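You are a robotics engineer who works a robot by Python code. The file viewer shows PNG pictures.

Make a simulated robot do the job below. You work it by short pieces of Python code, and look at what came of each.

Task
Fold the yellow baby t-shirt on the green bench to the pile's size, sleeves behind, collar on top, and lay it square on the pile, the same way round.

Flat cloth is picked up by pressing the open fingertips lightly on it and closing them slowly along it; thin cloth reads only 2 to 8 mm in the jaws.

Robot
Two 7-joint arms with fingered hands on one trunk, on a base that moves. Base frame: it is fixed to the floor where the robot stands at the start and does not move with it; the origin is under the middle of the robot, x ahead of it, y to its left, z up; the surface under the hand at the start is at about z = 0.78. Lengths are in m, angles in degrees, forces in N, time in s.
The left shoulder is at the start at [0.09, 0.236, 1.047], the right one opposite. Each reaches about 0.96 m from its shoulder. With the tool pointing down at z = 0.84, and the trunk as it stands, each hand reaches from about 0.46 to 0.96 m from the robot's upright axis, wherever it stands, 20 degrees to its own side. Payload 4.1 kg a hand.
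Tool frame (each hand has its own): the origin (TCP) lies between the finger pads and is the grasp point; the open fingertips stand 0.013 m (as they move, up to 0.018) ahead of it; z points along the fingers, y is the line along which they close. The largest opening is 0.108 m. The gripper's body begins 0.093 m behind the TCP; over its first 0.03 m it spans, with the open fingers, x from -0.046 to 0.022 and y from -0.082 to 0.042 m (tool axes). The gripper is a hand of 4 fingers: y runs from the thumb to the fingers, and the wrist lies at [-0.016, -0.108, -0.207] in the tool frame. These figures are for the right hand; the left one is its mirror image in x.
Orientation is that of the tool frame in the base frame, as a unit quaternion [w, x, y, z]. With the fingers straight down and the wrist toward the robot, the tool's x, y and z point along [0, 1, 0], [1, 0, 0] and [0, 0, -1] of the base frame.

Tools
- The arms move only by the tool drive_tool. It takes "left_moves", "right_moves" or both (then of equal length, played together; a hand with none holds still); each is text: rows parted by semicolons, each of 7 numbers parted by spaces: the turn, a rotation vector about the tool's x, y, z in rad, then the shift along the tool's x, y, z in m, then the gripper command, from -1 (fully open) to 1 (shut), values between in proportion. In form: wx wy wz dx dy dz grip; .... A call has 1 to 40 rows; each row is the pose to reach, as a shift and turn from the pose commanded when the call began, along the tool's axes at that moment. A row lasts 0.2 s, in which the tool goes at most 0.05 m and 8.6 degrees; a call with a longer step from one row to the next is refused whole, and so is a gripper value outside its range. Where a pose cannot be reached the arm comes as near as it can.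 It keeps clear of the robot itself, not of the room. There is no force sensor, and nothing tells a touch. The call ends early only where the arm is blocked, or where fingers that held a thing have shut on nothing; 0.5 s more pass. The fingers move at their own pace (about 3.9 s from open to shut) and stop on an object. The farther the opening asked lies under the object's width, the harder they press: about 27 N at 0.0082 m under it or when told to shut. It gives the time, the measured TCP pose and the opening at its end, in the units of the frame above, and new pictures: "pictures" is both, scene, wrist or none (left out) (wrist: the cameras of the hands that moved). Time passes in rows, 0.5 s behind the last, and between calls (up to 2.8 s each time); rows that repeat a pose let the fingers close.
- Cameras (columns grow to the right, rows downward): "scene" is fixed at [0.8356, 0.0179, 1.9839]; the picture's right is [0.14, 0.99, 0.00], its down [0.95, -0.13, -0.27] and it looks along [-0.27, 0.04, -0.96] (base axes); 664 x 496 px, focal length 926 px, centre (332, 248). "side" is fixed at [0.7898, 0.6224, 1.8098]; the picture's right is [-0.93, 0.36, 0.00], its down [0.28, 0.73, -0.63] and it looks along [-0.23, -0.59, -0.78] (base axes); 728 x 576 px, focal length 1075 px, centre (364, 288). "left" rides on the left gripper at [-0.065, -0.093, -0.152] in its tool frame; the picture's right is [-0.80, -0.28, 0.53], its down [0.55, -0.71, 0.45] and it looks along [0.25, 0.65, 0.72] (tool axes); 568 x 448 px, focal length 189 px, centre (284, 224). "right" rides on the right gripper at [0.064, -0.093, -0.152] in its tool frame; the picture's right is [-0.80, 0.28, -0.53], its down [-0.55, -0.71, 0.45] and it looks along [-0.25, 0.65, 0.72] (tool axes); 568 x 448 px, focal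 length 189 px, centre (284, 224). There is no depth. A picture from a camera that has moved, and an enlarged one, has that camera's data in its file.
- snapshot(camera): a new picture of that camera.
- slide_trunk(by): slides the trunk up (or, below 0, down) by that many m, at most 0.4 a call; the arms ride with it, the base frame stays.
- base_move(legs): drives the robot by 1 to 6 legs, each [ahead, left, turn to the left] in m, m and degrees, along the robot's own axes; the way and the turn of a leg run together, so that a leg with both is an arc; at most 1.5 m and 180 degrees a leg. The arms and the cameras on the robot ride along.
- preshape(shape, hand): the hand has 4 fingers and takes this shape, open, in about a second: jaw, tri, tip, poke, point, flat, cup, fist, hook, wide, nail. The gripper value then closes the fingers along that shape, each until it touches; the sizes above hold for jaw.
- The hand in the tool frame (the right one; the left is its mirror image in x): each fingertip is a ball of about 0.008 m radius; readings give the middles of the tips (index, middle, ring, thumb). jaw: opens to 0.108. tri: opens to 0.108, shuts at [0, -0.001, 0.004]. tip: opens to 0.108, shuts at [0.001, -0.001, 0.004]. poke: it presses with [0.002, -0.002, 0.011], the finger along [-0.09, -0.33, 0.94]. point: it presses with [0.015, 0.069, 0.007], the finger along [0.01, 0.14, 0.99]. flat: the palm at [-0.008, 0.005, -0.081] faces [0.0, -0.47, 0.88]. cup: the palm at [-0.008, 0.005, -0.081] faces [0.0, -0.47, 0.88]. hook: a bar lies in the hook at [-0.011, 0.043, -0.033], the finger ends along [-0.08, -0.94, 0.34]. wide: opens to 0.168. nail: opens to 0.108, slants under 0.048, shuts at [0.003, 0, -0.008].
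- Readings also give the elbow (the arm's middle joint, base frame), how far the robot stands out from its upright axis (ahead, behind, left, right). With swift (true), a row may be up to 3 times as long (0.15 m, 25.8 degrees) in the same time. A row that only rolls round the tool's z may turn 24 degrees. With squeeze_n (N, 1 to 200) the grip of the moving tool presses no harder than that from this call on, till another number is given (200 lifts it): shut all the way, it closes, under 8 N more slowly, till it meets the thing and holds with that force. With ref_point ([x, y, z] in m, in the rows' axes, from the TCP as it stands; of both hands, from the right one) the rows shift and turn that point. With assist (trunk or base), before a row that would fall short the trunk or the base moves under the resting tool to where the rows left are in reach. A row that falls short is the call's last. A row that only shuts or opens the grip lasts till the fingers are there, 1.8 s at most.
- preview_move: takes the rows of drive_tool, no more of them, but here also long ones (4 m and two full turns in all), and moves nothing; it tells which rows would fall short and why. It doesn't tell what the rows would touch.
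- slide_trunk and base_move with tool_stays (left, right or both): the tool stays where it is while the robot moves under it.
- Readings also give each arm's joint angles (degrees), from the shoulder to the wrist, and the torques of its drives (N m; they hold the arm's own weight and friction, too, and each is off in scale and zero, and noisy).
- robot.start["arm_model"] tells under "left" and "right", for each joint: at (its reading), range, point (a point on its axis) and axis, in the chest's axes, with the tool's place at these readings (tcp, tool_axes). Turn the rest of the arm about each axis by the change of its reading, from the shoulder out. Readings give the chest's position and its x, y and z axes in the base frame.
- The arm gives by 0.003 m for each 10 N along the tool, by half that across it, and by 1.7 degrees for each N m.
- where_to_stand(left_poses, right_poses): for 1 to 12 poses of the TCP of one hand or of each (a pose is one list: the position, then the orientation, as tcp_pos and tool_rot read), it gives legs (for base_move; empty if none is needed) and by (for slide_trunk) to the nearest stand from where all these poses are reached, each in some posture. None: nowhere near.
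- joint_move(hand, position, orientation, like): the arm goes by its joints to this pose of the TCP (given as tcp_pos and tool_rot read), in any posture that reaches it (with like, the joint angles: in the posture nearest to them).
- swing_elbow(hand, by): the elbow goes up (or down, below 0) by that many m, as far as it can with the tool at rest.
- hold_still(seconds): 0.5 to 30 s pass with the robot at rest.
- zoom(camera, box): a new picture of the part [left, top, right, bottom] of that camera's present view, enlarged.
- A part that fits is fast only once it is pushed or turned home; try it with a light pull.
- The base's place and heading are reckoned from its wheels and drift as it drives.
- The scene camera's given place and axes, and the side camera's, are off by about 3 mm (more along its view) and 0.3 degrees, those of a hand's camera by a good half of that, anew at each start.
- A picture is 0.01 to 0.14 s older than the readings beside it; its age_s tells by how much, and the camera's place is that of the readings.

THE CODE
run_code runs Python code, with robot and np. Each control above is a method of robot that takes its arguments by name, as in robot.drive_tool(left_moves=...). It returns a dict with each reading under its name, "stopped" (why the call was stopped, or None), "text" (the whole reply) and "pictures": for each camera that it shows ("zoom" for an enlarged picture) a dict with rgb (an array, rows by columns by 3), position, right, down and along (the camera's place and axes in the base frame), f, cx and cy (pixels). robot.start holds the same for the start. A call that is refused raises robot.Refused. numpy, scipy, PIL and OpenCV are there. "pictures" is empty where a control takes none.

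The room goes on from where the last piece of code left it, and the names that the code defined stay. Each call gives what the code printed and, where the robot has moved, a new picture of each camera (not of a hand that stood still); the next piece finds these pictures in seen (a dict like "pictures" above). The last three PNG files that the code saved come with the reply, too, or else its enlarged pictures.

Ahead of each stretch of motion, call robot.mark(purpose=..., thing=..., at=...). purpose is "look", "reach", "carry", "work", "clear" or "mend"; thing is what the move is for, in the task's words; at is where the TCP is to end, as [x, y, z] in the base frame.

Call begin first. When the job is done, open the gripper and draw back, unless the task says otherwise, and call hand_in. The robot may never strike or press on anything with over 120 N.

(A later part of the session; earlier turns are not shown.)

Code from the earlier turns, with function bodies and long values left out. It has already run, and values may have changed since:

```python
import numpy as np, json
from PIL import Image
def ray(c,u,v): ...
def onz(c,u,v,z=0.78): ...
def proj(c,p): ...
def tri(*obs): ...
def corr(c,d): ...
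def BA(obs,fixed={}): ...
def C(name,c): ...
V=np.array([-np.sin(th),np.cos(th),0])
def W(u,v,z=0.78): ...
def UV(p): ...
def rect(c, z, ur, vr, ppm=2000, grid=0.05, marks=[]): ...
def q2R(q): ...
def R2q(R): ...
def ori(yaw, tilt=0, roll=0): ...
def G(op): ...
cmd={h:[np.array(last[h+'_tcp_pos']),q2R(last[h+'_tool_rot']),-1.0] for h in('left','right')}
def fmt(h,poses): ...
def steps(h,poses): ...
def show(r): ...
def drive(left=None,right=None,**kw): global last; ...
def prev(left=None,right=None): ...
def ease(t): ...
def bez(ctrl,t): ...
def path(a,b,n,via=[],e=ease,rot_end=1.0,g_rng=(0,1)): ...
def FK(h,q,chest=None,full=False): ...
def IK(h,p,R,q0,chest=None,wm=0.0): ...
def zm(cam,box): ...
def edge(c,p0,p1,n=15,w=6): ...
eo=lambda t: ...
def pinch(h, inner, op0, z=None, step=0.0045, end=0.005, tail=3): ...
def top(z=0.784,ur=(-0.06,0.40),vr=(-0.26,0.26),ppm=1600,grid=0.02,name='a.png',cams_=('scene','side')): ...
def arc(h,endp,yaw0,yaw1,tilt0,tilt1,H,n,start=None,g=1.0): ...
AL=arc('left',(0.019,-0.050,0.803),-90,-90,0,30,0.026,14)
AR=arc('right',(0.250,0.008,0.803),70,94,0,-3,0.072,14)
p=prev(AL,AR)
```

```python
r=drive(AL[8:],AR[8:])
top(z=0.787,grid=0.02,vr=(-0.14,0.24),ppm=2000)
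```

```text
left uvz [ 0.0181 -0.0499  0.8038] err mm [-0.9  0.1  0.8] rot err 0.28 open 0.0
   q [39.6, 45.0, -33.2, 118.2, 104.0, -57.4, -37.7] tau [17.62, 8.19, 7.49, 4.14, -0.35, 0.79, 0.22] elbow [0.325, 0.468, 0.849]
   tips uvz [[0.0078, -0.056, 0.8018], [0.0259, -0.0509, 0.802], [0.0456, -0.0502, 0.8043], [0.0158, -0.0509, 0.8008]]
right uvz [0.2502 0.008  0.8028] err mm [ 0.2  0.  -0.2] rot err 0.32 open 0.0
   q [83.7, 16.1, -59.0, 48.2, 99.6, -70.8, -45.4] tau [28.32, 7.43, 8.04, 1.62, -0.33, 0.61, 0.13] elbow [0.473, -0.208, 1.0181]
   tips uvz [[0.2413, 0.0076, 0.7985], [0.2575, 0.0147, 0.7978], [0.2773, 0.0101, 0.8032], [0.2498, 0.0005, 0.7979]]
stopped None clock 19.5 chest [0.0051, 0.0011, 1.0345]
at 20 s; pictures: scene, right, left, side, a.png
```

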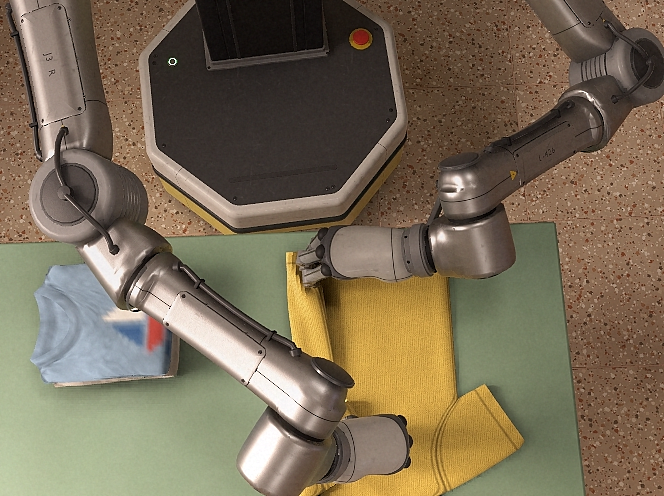

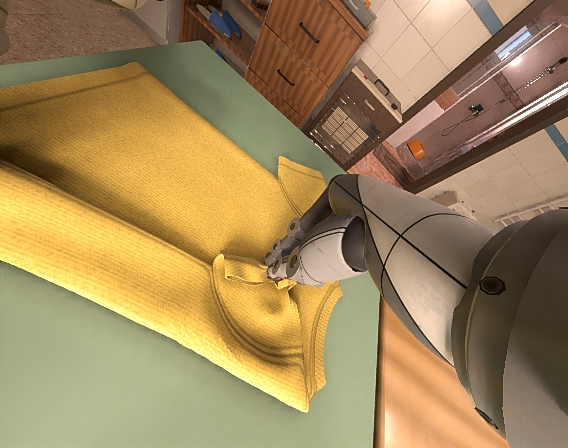

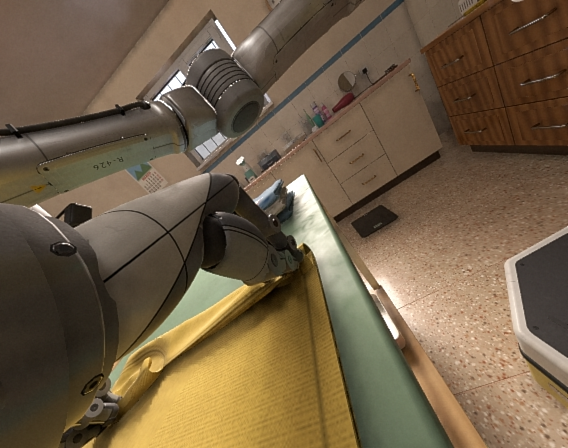

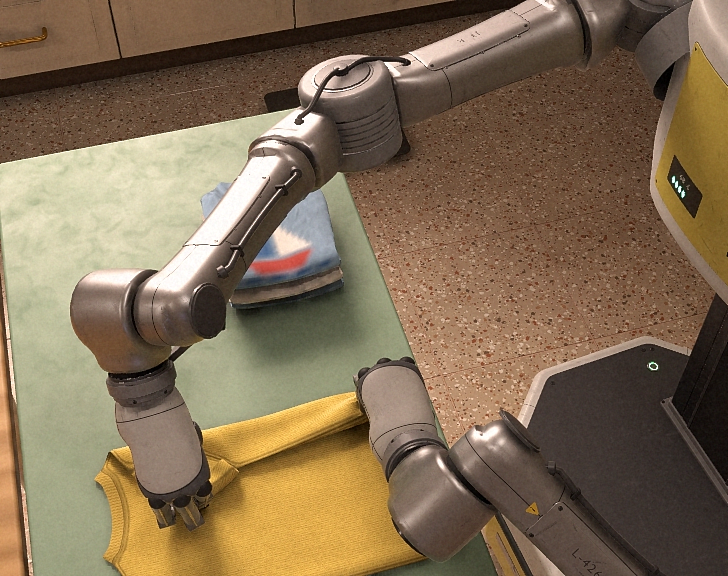

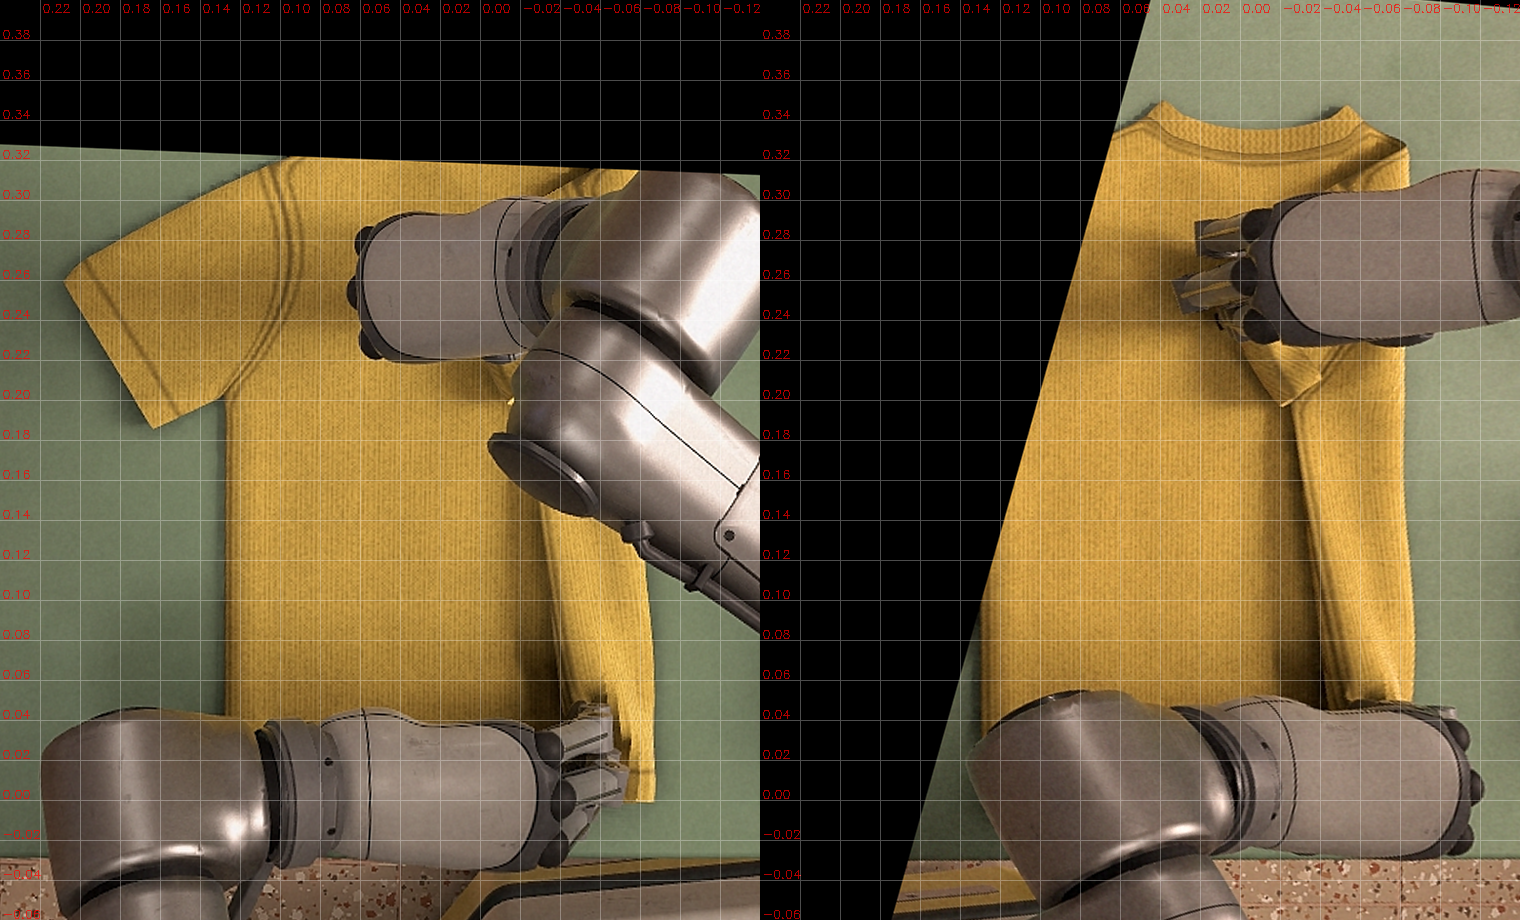

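```python
def seq(h,keys):
    # keys: list of (uvz, yaw, tilt, grip, rows[, roll])
    out=[];a=cmd[h]
    for k in keys:
        b=[W(*k[0]),ori(k[1],k[2],k[4] if len(k)>4 and False else 0),k[3]]
        out+=path(a,b,k[4],e=lambda t:t);a=b
    return out
robot.mark(purpose='work',thing='fold the right side and sleeve of the yellow t-shirt onto its back',at=[float(x) for x in W(0.25,0.014,0.80)])
r=drive(seq('left',[((0.019,-0.038,0.801),-90,30,1,2)]),seq('right',[((0.250,0.014,0.801),94,-3,1,2)]))
robot.mark(purpose='clear',thing='right side and sleeve of the yellow t-shirt',at=[float(x) for x in W(0.245,0.045,0.86)])
pl=seq('left',[((0.019,-0.034,0.804),-90,30,G(0.014),2),((0.019,-0.018,0.813),-90,28,G(0.04),5),((0.02,0.005,0.83),-90,22,G(0.04),2),((0.025,0.04,0.86),-90,15,G(0.04),2)])
pr=seq('right',[((0.250,0.017,0.802),94,-3,G(0.014),2),((0.249,0.030,0.808),92,-2,G(0.04),5),((0.247,0.044,0.828),90,0,G(0.04),2),((0.24,0.05,0.865),88,0,G(0.04),2)])
p=prev(pl,pr)
if not any('short' in k for k in p):
    r=drive(pl,pr)
    top(z=0.787,grid=0.02,vr=(-0.14,0.24),ppm=2000)
```

```text
left uvz [ 0.0178 -0.0383  0.8019] err mm [-1.2 -0.2  0.9] rot err 0.28 open 0.0
   q [38.7, 45.9, -32.1, 117.8, 105.5, -58.2, -39.3] tau [18.61, 7.95, 7.27, 3.73, -0.33, 0.65, 0.17] elbow [0.32, 0.474, 0.849]
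   tips uvz [[0.0075, -0.0444, 0.7999], [0.0256, -0.0393, 0.8001], [0.0453, -0.0386, 0.8024], [0.0155, -0.0393, 0.7989]]
right uvz [0.2507 0.0141 0.8015] err mm [0.7 0.1 0.5] rot err 0.32 open 0.0
   q [84.1, 14.7, -58.8, 46.2, 99.5, -70.9, -46.2] tau [28.78, 7.08, 6.96, 1.78, -0.31, 0.75, 0.1] elbow [0.473, -0.199, 1.019]
   tips uvz [[0.2418, 0.0137, 0.7972], [0.2579, 0.0208, 0.7965], [0.2777, 0.0161, 0.8019], [0.2503, 0.0065, 0.7966]]
stopped None clock 20.5 chest [0.0049, 0.0012, 1.0345]
every row is in reach
left fingertips at the last pose, as now bent (base frame): [[0.527, 0.115, 0.857], [0.546, 0.118, 0.858], [0.564, 0.116, 0.861], [0.536, 0.12, 0.858]]
right fingertips at the last pose, as now bent (base frame): [[0.745, 0.112, 0.861], [0.761, 0.115, 0.86], [0.78, 0.106, 0.865], [0.752, 0.103, 0.86]]
left uvz [0.0239 0.0401 0.861 ] err mm [-1.1  0.2  1. ] rot err 0.1 open 0.0374
   q [48.3, 55.8, -29.9, 118.6, 109.2, -70.1, -32.4] tau [17.74, 8.89, 8.1, 2.03, -0.53, 0.74, 0.12] elbow [0.335, 0.508, 0.93]
   tips uvz [[0.0156, 0.0128, 0.8639], [0.0343, 0.0115, 0.8651], [0.0514, 0.0121, 0.8677], [0.0261, 0.0665, 0.851]]
right uvz [0.2402 0.0504 0.8657] err mm [0.2 0.4 0.7] rot err 0.12 open 0.0381
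   q [88.2, 16.9, -59.4, 53.3, 99.6, -67.7, -33.0] tau [28.12, 7.57, 8.89, 0.63, -0.45, 0.8, 0.05] elbow [0.475, -0.204, 1.048]
   tips uvz [[0.2312, 0.0776, 0.8621], [0.2499, 0.0783, 0.8615], [0.2694, 0.0766, 0.8654], [0.2412, 0.0228, 0.8622]]
stopped None clock 23.3 chest [0.0053, 0.0016, 1.0328]
at 23 s; pictures: scene, right, left, side, a.png
```

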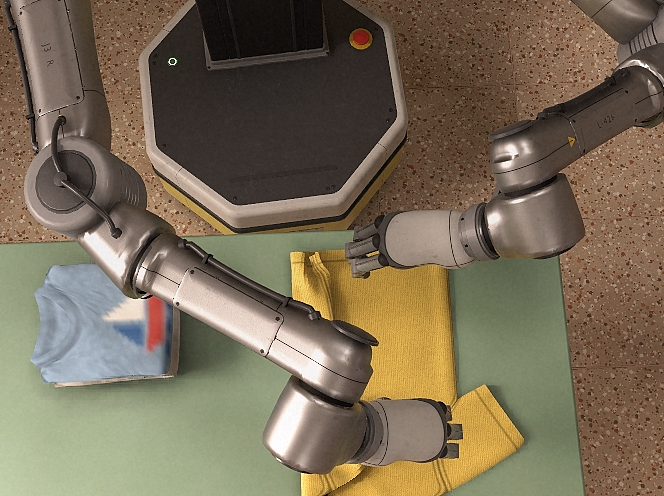

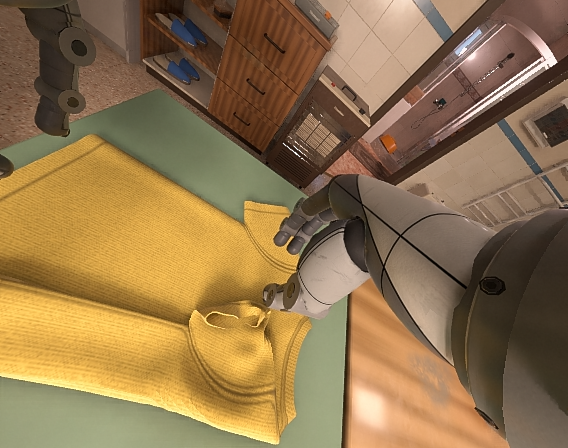

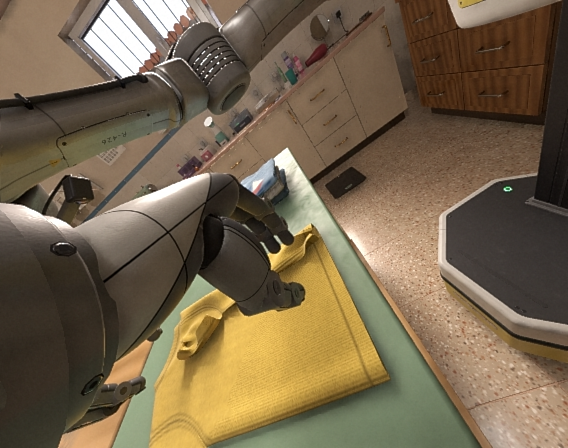

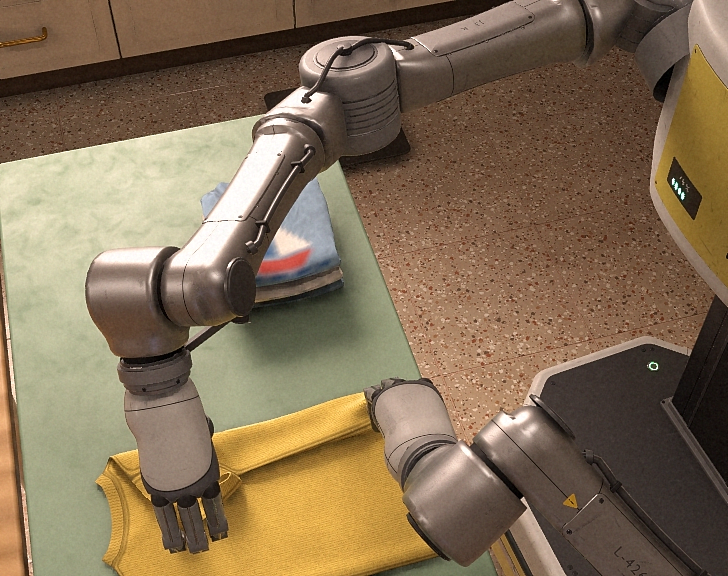

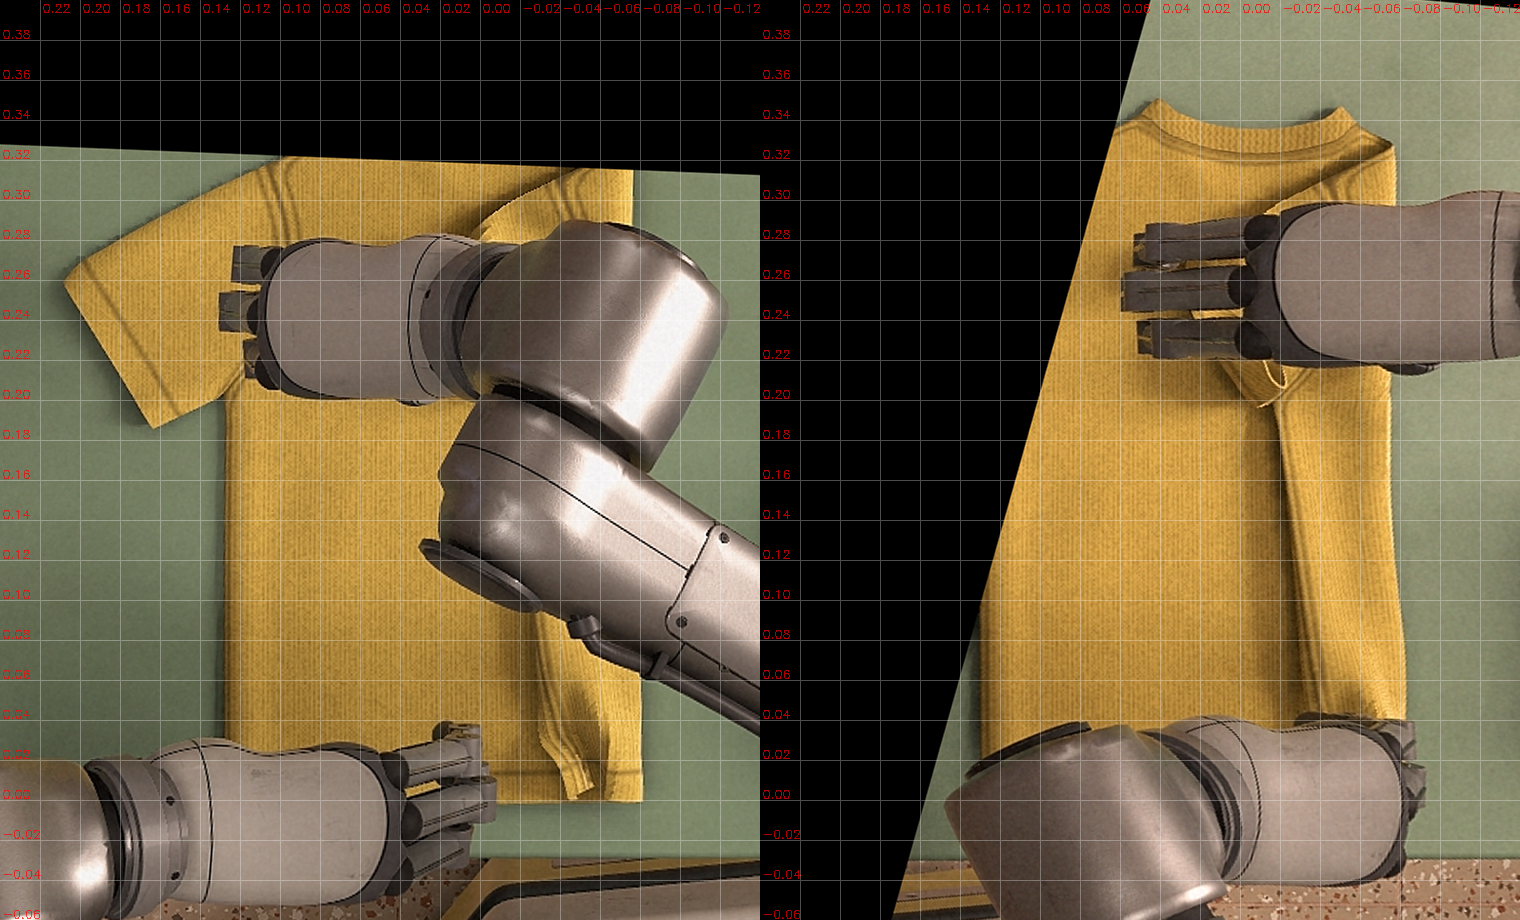

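```python
a=zm('left',[240,190,360,285]);b=zm('right',[160,270,330,440]);c=zm('scene',[270,230,370,330])
```

```text
at 23 s; pictures: 050_zoom.png, 051_zoom.png, 052_zoom.png
```

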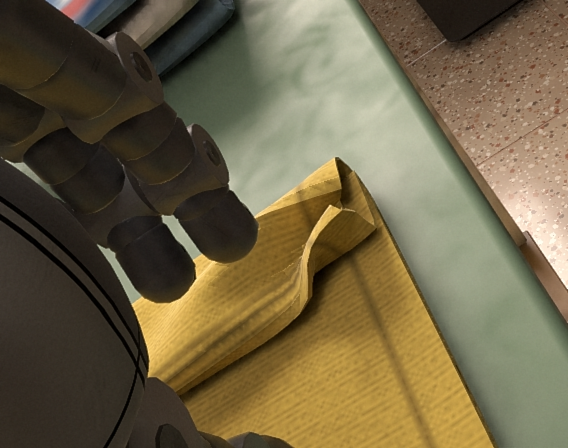

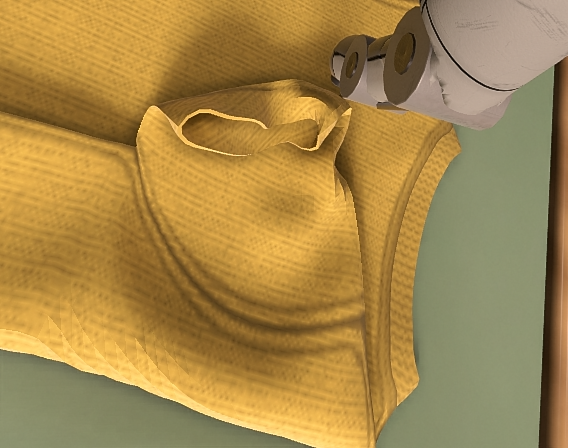

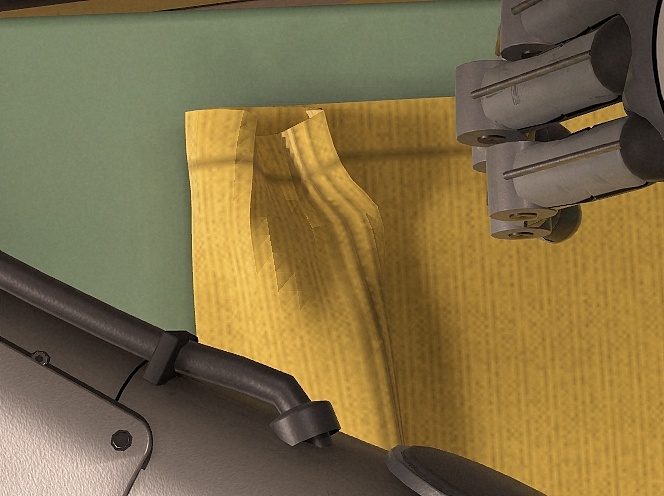

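```python
def at_tip(uvz,R,tip): return W(*uvz)-R.apply(tip)
TH_R=np.array([-0.002,-0.028,0.003]);FI_L=np.array([0.001,0.028,0.0048])
TH_L=np.array([0.002,-0.028,0.003]);FI_R=np.array([0.0,0.028,0.004])
RL=ori(-90,-6);RR=ori(88,10);g=G(0.04)
l_a=[at_tip((0.017,-0.062,0.7965),RL,FI_L),RL,g];l_b=[at_tip((0.017,-0.012,0.7955),RL,FI_L),RL,g];l_c=[at_tip((0.02,0.03,0.825),RL,FI_L),RL,g]
r_a=[at_tip((0.243,-0.028,0.7975),RR,TH_R),RR,g];r_b=[at_tip((0.238,0.048,0.7965),RR,TH_R),RR,g];r_c=[at_tip((0.225,0.06,0.83),RR,TH_R),RR,g]
lin=lambda t:t
pl=path(cmd['left'],l_a,7,via=[l_a[0]+[0,0,0.06]])+path(l_a,l_b,7,e=lin)+path(l_b,l_c,3,via=[l_b[0]+V*0.015],e=lin)
pr=path(cmd['right'],r_a,7,via=[r_a[0]+[0,0,0.06]])+path(r_a,r_b,7,e=lin)+path(r_b,r_c,3,via=[r_b[0]+V*0.012],e=lin)
print(steps('left',pl),steps('right',pr))
p=prev(pl,pr)
if not any('short' in k for k in p):
    robot.mark(purpose='work',thing='smooth the folded right sleeve and hem corner of the yellow t-shirt flat',at=[float(x) for x in r_b[0]])
    r=drive(pl,pr)
    a=zm('left',[240,170,400,296]);b=zm('right',[150,260,330,440]);c=zm('scene',[270,230,370,330])
```

```text
(np.float64(0.023433976072529776), np.float64(3.734693877551016)) (np.float64(0.020007791692114838), np.float64(1.7784256559766762))
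every row is in reach
left fingertips at the last pose, as now bent (base frame): [[0.522, 0.111, 0.827], [0.541, 0.109, 0.827], [0.557, 0.106, 0.83], [0.538, 0.165, 0.833]]
right fingertips at the last pose, as now bent (base frame): [[0.736, 0.176, 0.839], [0.754, 0.175, 0.839], [0.772, 0.172, 0.843], [0.74, 0.121, 0.83]]
left uvz [0.018  0.0575 0.8333] err mm [-1.   0.3  0.6] rot err 0.16 open 0.0374
   q [57.4, 56.3, -42.5, 121.9, 97.9, -78.7, -22.8] tau [19.4, 8.08, 8.64, 1.6, -0.9, 0.58, 0.19] elbow [0.362, 0.495, 0.969]
   tips uvz [[0.0097, 0.031, 0.8264], [0.0284, 0.0293, 0.827], [0.0455, 0.0289, 0.8296], [0.0202, 0.0857, 0.8334]]
right uvz [0.2235 0.0873 0.838 ] err mm [-0.4  0.3  0.2] rot err 0.09 open 0.0385
   q [81.7, 17.3, -57.7, 60.7, 98.3, -57.1, -31.8] tau [28.38, 6.4, 9.52, 1.5, -0.2, 0.84, 0.13] elbow [0.473, -0.22, 1.008]
   tips uvz [[0.2146, 0.1148, 0.8392], [0.2332, 0.1155, 0.8389], [0.2527, 0.1131, 0.8426], [0.2245, 0.0608, 0.8297]]
stopped None clock 27.2 chest [0.0048, 0.0012, 1.0345]
at 27 s; pictures: scene, right, left, side, 055_zoom.png, 056_zoom.png, 057_zoom.png
```

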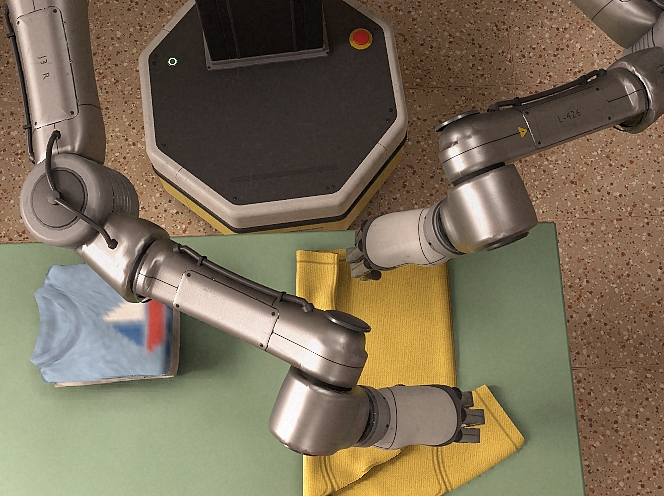

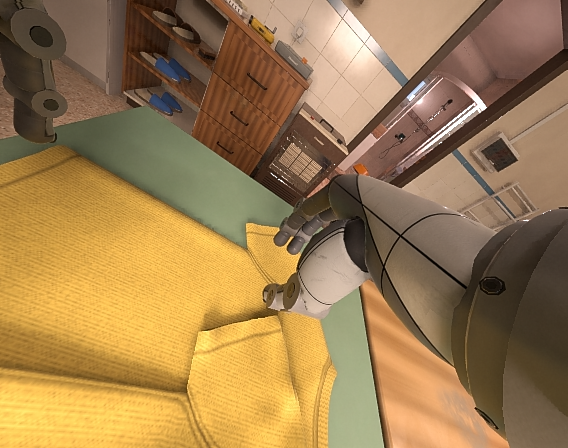

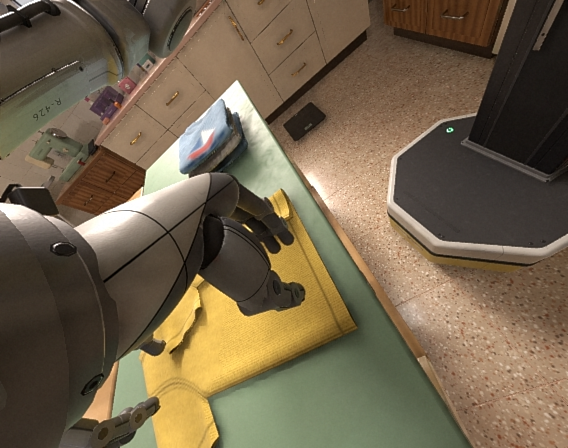

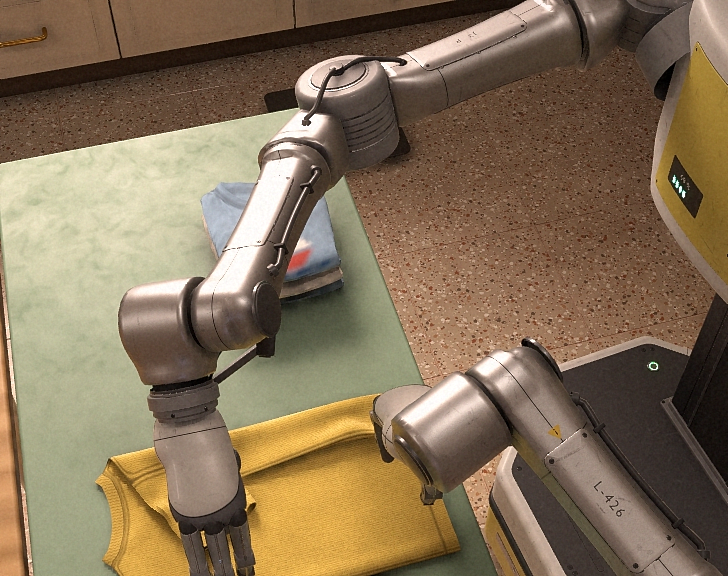

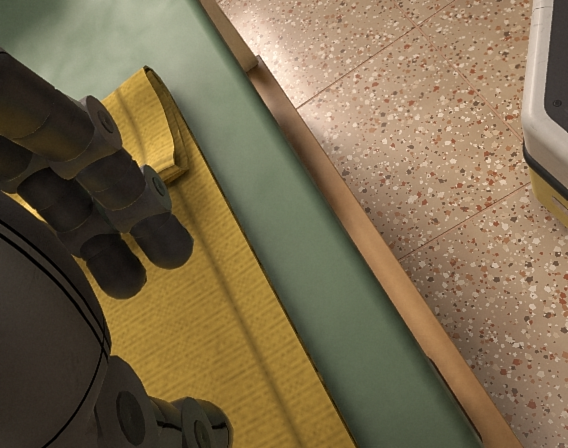

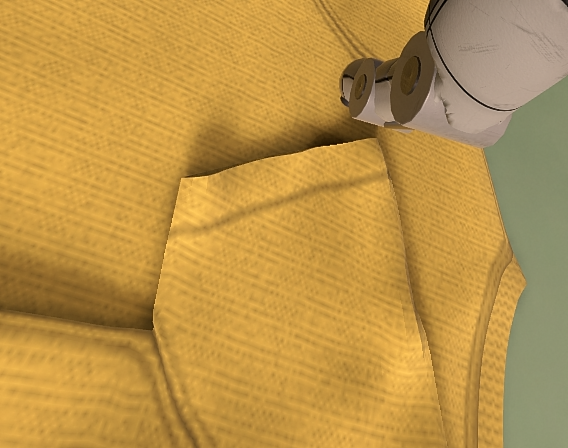

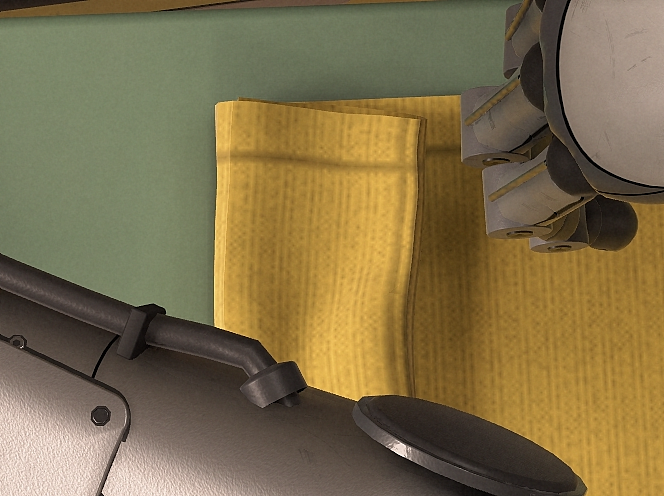

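```python
top(z=0.785,grid=0.02,vr=(-0.14,0.24),ppm=2000)
```

```text
at 27 s; pictures: a.png
```

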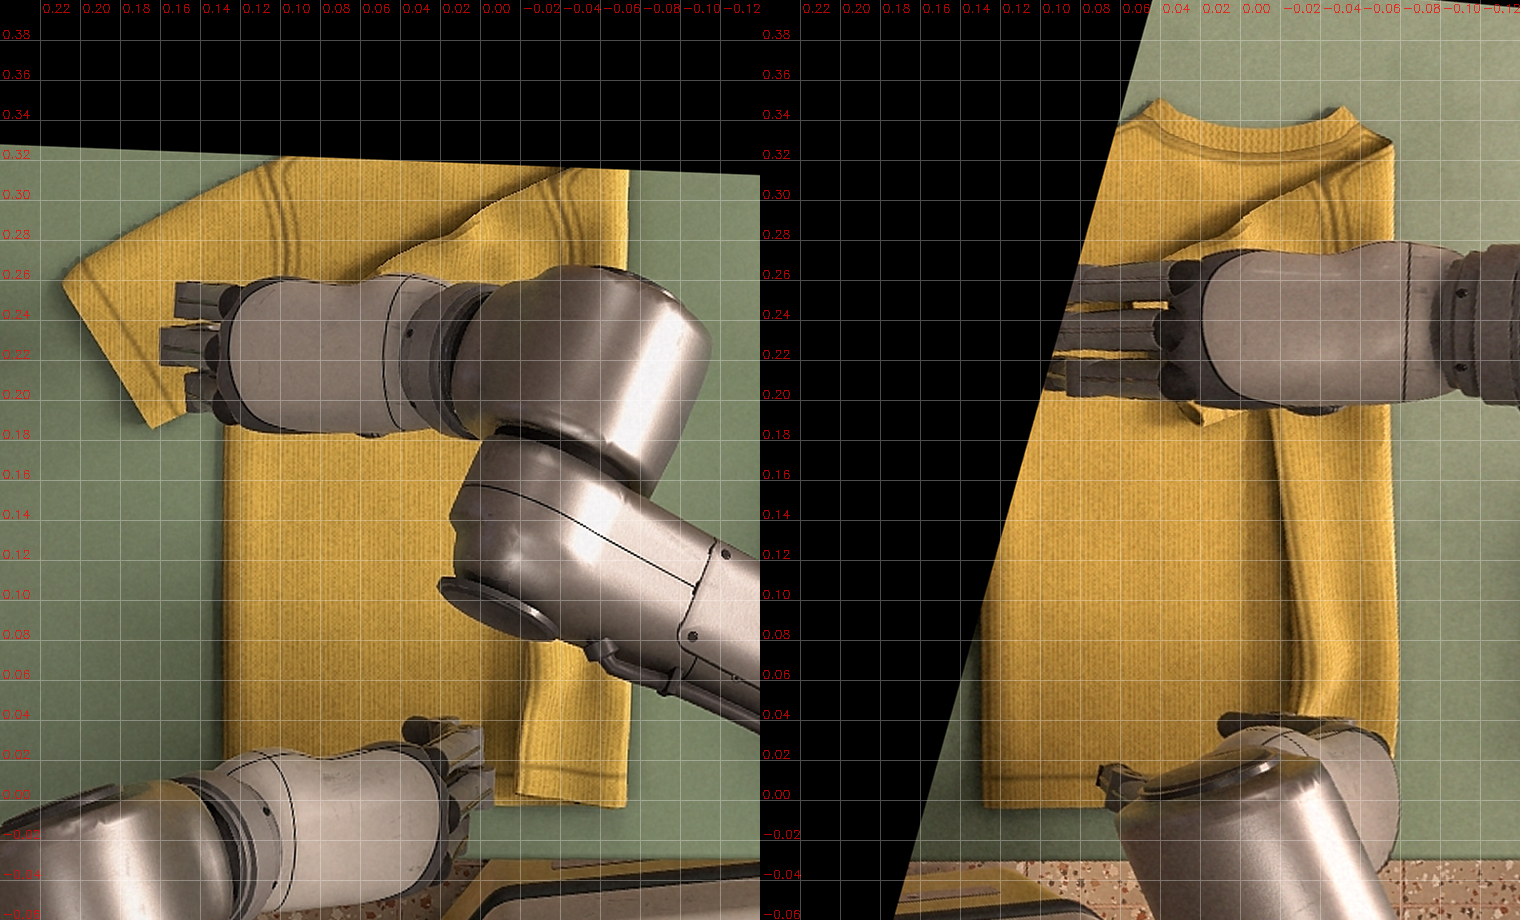

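```python
def handpts(h,p,R,op=0.04):
    s=1 if h=='right' else -1
    pts=[([0.009*s,op/2+.008,0.004],.009),([-0.028*s,op/2+.008,0],.009),([0,-op/2-.008,0.003],.009),
         ([0.012*s,op/4+.035,-.035],.012),([-0.035*s,op/4+.035,-.035],.012),([0.012*s,.035,-.07],.013),([-0.035*s,.035,-.07],.013),([-0.005*s,-.045,-.05],.018),
         ([-0.012*s,-0.005,-.10],.045),([-0.014*s,-.045,-.14],.042),([-0.016*s,-.108,-.207],.05),([0.064*s,-.093,-.152],.025),([-0.016*s,-.09,-.25],.055)]
    return [(p+R.apply(q),r) for q,r in pts]
def clear(pl,pr):
    out=[]
    for a,b in zip(pl,pr):
        A=handpts('left',a[0],a[1],(1-a[2])*.054);B=handpts('right',b[0],b[1],(1-b[2])*.054)
        out.append(min(np.linalg.norm(x-y)-r1-r2 for x,r1 in A for y,r2 in B))
    return np.round(out,3)
g=G(0.04)
l1=[W(0.243,0.189,0.800),ori(-70),g];r1=[W(0.016,0.1195,0.800),ori(90),g]
pl=path(cmd['left'],l1,14,via=[W(0.0,0.26,0.87),W(0.243,0.22,0.90)])
pr=path(cmd['right'],r1,14,via=[W(0.21,0.02,0.87),W(0.016,0.06,0.90)])
pl+=[[W(0.243,0.189,0.794),ori(-70),g],[W(0.243,0.189,0.7918),ori(-70),g]]
pr+=[[W(0.016,0.1195,0.794),ori(90),g],[W(0.016,0.1195,0.7912),ori(90),g]]
print(steps('left',pl),steps('right',pr),clear(pl,pr))
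p=prev(pl,pr)
if not any('short' in k for k in p) and clear(pl,pr).min()>0.015:
    robot.mark(purpose='reach',thing='left sleeve and left hem corner of the yellow t-shirt',at=[float(x) for x in pl[-1][0]])
    r=drive(pl,pr)
    a=zm('left',[208,190,368,316]);b=zm('right',[188,200,328,310])
```

```text
(np.float64(0.03190810364454614), np.float64(1.8559506661352712)) (np.float64(0.027199628973929055), np.float64(0.9067784195909606)) [0.102 0.112 0.102 0.074 0.047 0.043 0.043 0.045 0.074 0.109 0.135 0.14
 0.133 0.124 0.124 0.124]
every row is in reach
left fingertips at the last pose, as now bent (base frame): [[0.767, 0.219, 0.789], [0.785, 0.223, 0.789], [0.802, 0.227, 0.793], [0.763, 0.275, 0.79]]
right fingertips at the last pose, as now bent (base frame): [[0.531, 0.227, 0.787], [0.549, 0.227, 0.787], [0.568, 0.225, 0.791], [0.537, 0.171, 0.788]]
left uvz [0.2425 0.1885 0.794 ] err mm [-0.5 -0.4  2.2] rot err 0.28 open 0.0374
   q [65.4, 44.6, -42.7, 64.7, 97.6, -77.5, -49.5] tau [23.93, 9.0, 6.52, 3.02, -0.51, 0.1, 0.1] elbow [0.417, 0.423, 0.975]
   tips uvz [[0.2444, 0.1607, 0.7903], [0.2602, 0.1667, 0.7897], [0.2782, 0.1708, 0.7932], [0.235, 0.2157, 0.7911]]
right uvz [0.0151 0.1196 0.7937] err mm [-0.9  0.2  2.5] rot err 0.33 open 0.0388
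   q [79.1, 20.7, -71.9, 101.5, 73.5, -55.7, 12.0] tau [20.81, 3.86, 8.86, -0.03, -0.56, 0.46, 0.07] elbow [0.47, -0.247, 0.99]
   tips uvz [[0.0052, 0.1465, 0.7901], [0.0238, 0.1478, 0.7894], [0.0434, 0.1468, 0.7933], [0.0171, 0.0921, 0.7902]]
stopped None clock 30.7 chest [0.0044, 0.0011, 1.0348]
at 31 s; pictures: scene, right, left, side, 065_zoom.png, 066_zoom.png
```

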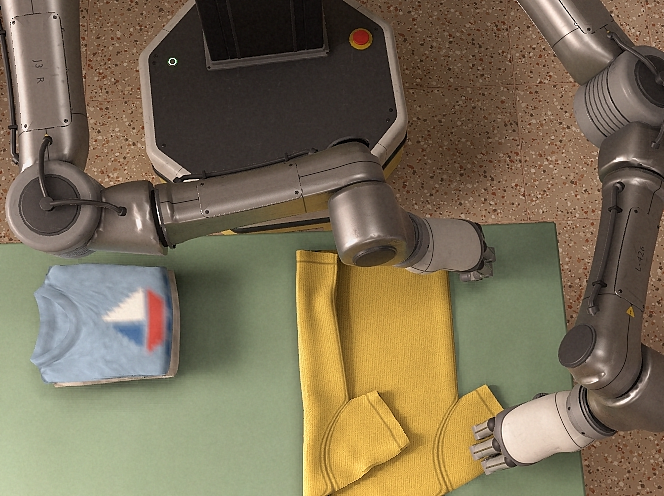

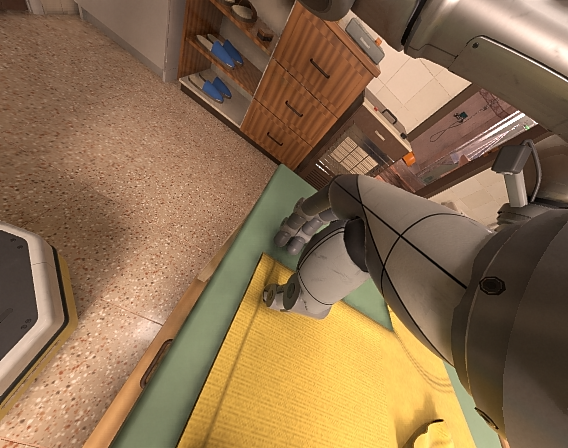

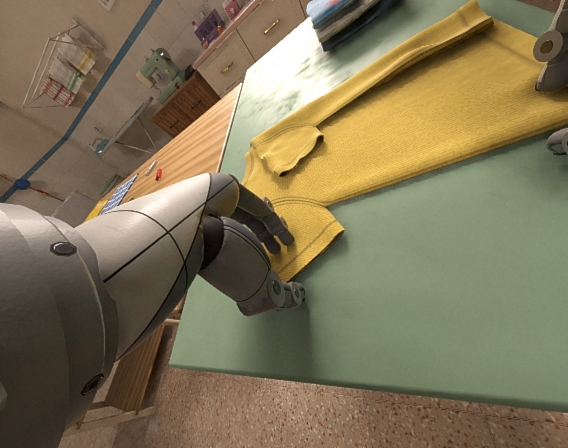

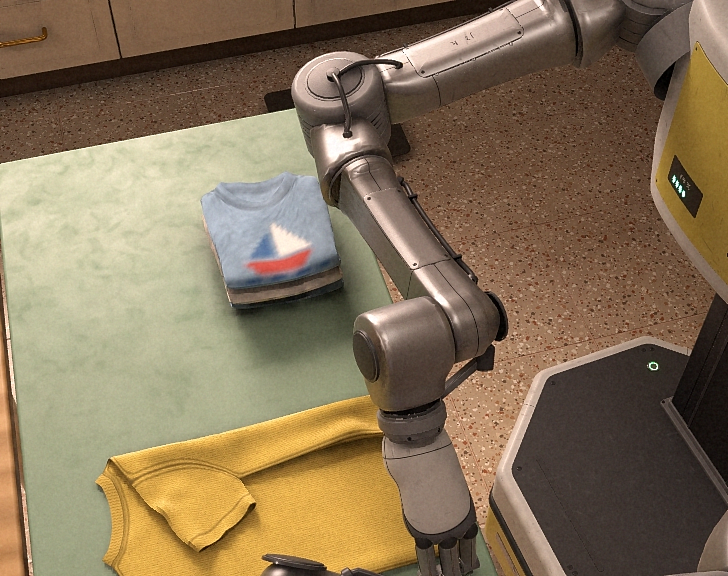

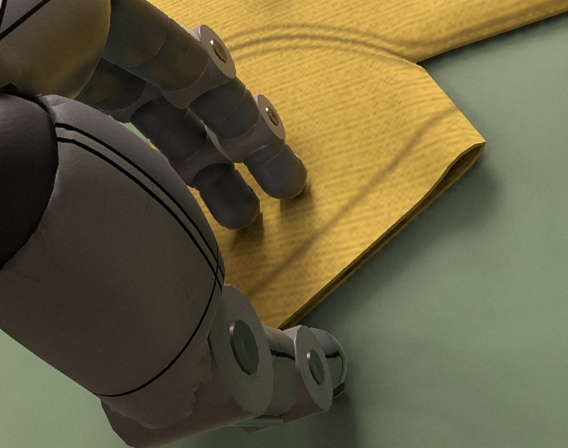

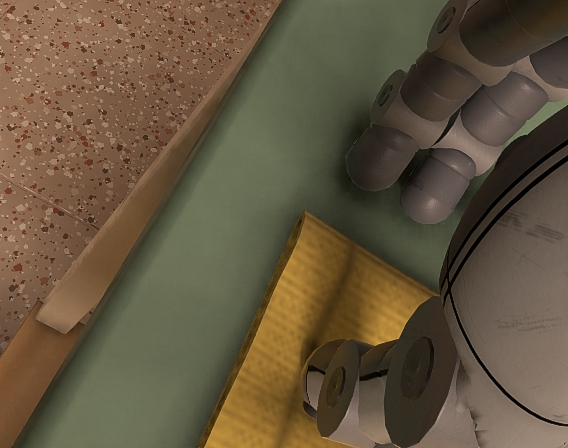

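```python
def pinch(h,inner,op0,z=None,step=0.0045,end=0.004,tail=2,lead=1.2):
    p0,R,_=cmd[h];p0=p0.copy();y=R.apply([0,1,0]);y[2]=0;y/=np.linalg.norm(y)
    if z is not None:p0[2]=z
    out=[];op=op0
    sh=lambda o:p0+inner*y*(op0-max(end,o))/2
    while op-step>0.0125:
        op-=step;out.append([sh(op-lead*step),R,G(op)])
    out+= [[sh(0),R,1.0]]*(tail+1)
    return out
robot.mark(purpose='reach',thing='left sleeve and left hem corner of the yellow t-shirt',at=[float(x) for x in W(0.249,0.172,0.792)])
r=drive(pinch('left',1,0.04),pinch('right',-1,0.04))
top(z=0.785,grid=0.02,vr=(-0.14,0.24),ppm=2000)
```

```text
left uvz [0.2481 0.1718 0.7934] err mm [-1.1 -0.2  1.6] rot err 0.28 open 0.0073
   q [66.1, 43.0, -43.0, 64.3, 96.7, -77.0, -48.4] tau [25.31, 9.37, 6.26, 3.24, -0.6, 0.17, 0.18] elbow [0.423, 0.413, 0.974]
   tips uvz [[0.2422, 0.1583, 0.7896], [0.2608, 0.1665, 0.7908], [0.2763, 0.172, 0.7938], [0.2448, 0.1716, 0.7948]]
right uvz [0.0152 0.1016 0.7931] err mm [-0.8  0.2  1.9] rot err 0.37 open 0.0063
   q [78.0, 23.3, -71.6, 104.3, 73.4, -55.6, 12.0] tau [21.86, 5.07, 9.83, 0.32, -0.74, 0.32, -0.02] elbow [0.469, -0.265, 0.987]
   tips uvz [[0.0098, 0.1134, 0.7892], [0.0253, 0.1089, 0.7915], [0.0437, 0.1078, 0.7927], [0.0116, 0.1054, 0.7962]]
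stopped None clock 33.0 chest [0.0047, 0.0011, 1.0347]
at 33 s; pictures: scene, right, left, side, a.png
```

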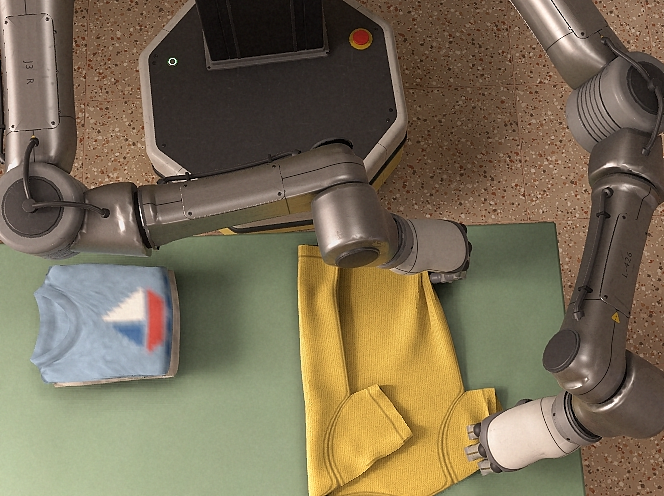

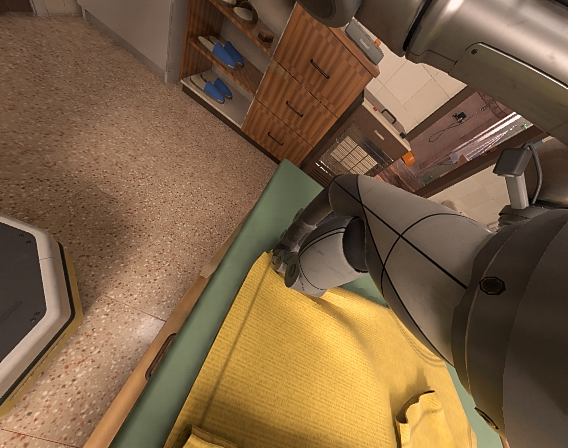

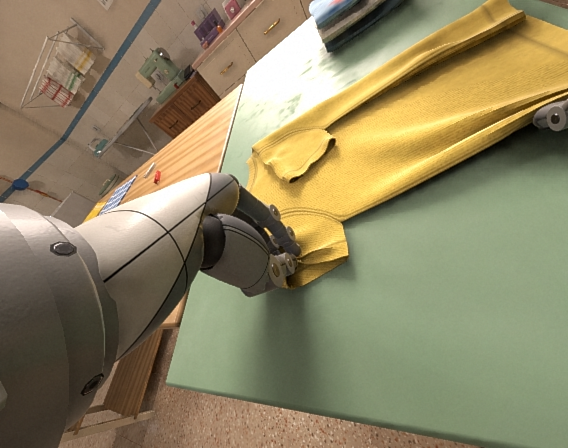

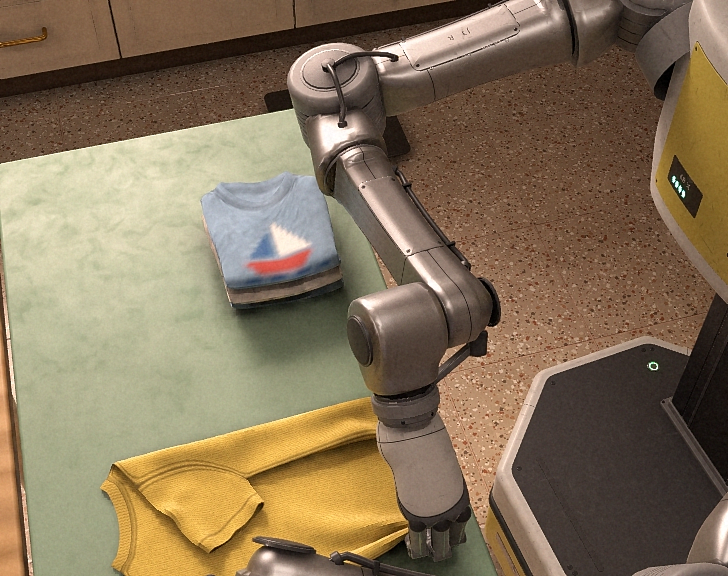

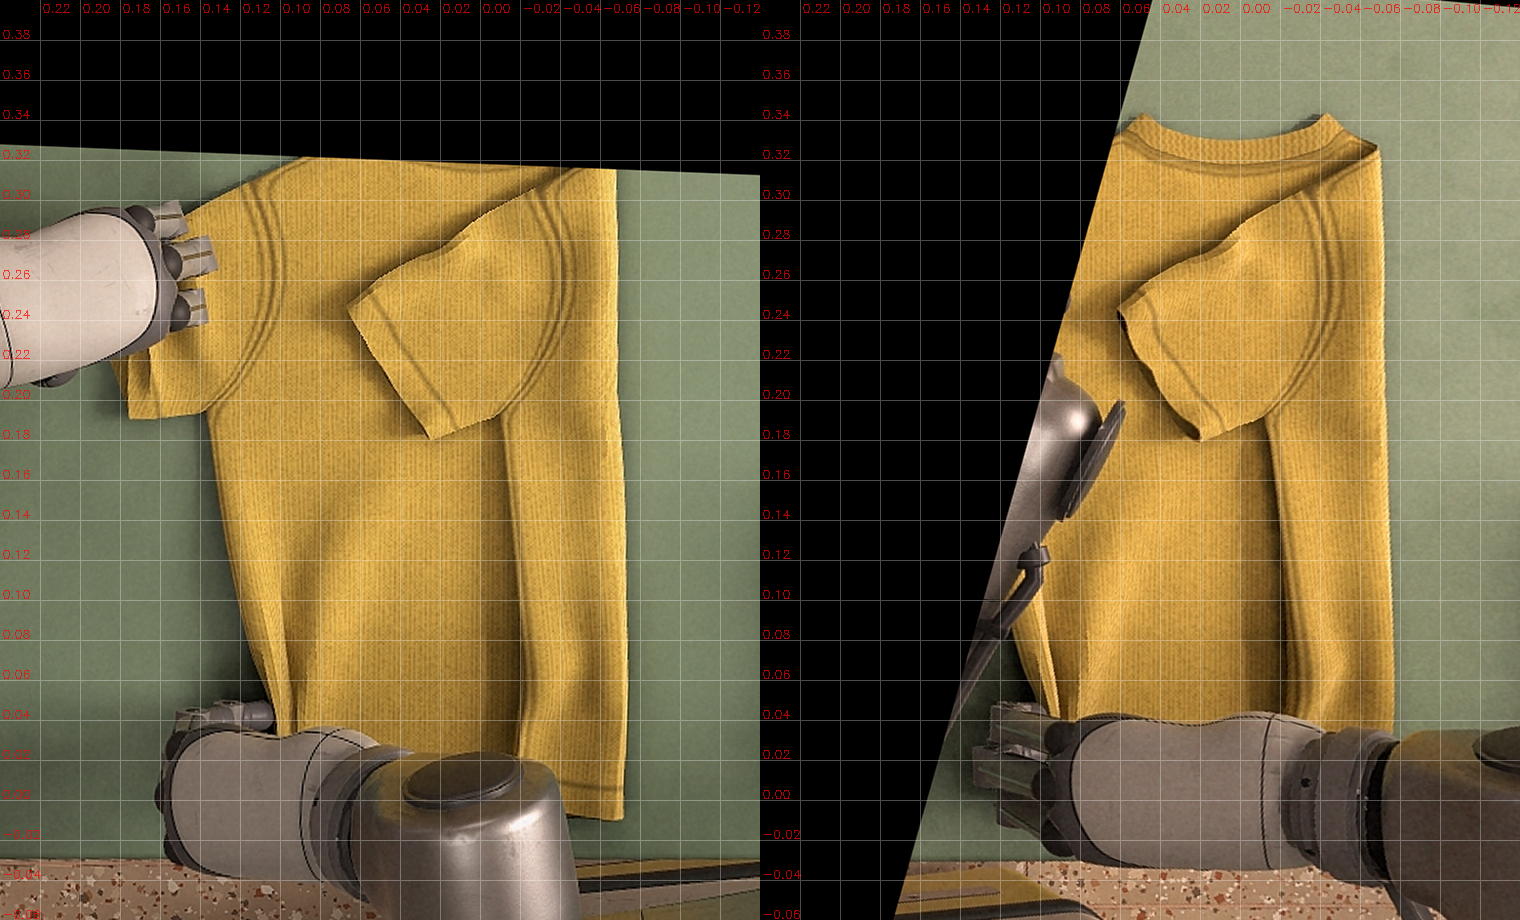

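```python
AR=arc('right',(0.014,0.036,0.802),90,90,0,28,0.026,14)
AL=arc('left',(0.245,-0.004,0.809),-70,-98,0,-5,0.066,14)
print(steps('left',AL),steps('right',AR),clear(AL,AR).min())
p=prev(AL,AR)
if not any('short' in k for k in p):
    robot.mark(purpose='work',thing='fold the left side and sleeve of the yellow t-shirt onto its back',at=[float(x) for x in AL[-1][0]])
    r=drive(AL[:7],AR[:7])
```

```text
(np.float64(0.02066966090284903), np.float64(3.2252567350521875)) (np.float64(0.007982503784090543), np.float64(3.1750442228310627)) 0.13
every row is in reach
left fingertips at the last pose, as now bent (base frame): [[0.741, 0.049, 0.804], [0.762, 0.053, 0.81], [0.778, 0.046, 0.809], [0.747, 0.05, 0.811]]
right fingertips at the last pose, as now bent (base frame): [[0.527, 0.129, 0.804], [0.539, 0.119, 0.802], [0.556, 0.119, 0.803], [0.524, 0.12, 0.807]]
left uvz [0.2465 0.0837 0.8672] err mm [-0.6 -0.3  0.8] rot err 0.13 open 0.0
   q [76.0, 36.2, -43.6, 61.7, 98.4, -87.1, -51.1] tau [27.74, 9.06, 6.98, 3.65, -0.53, 0.26, 0.17] elbow [0.455, 0.354, 1.017]
   tips uvz [[0.2372, 0.0789, 0.8623], [0.2571, 0.081, 0.8629], [0.2748, 0.0815, 0.8669], [0.245, 0.0913, 0.8659]]
right uvz [0.0157 0.0685 0.8221] err mm [ 0.7 -0.3 -0.5] rot err 0.25 open 0.0049
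   q [70.5, 32.6, -66.9, 114.5, 69.2, -45.9, 11.3] tau [22.54, 4.62, 11.39, 1.12, -1.01, 1.15, 0.1] elbow [0.45, -0.339, 0.961]
   tips uvz [[0.0139, 0.0807, 0.8207], [0.0273, 0.0721, 0.8222], [0.0437, 0.0731, 0.8226], [0.0116, 0.0725, 0.8263]]
stopped None clock 36.9 chest [0.0054, 0.0005, 1.0342]
at 37 s; pictures: scene, right, left, side
```

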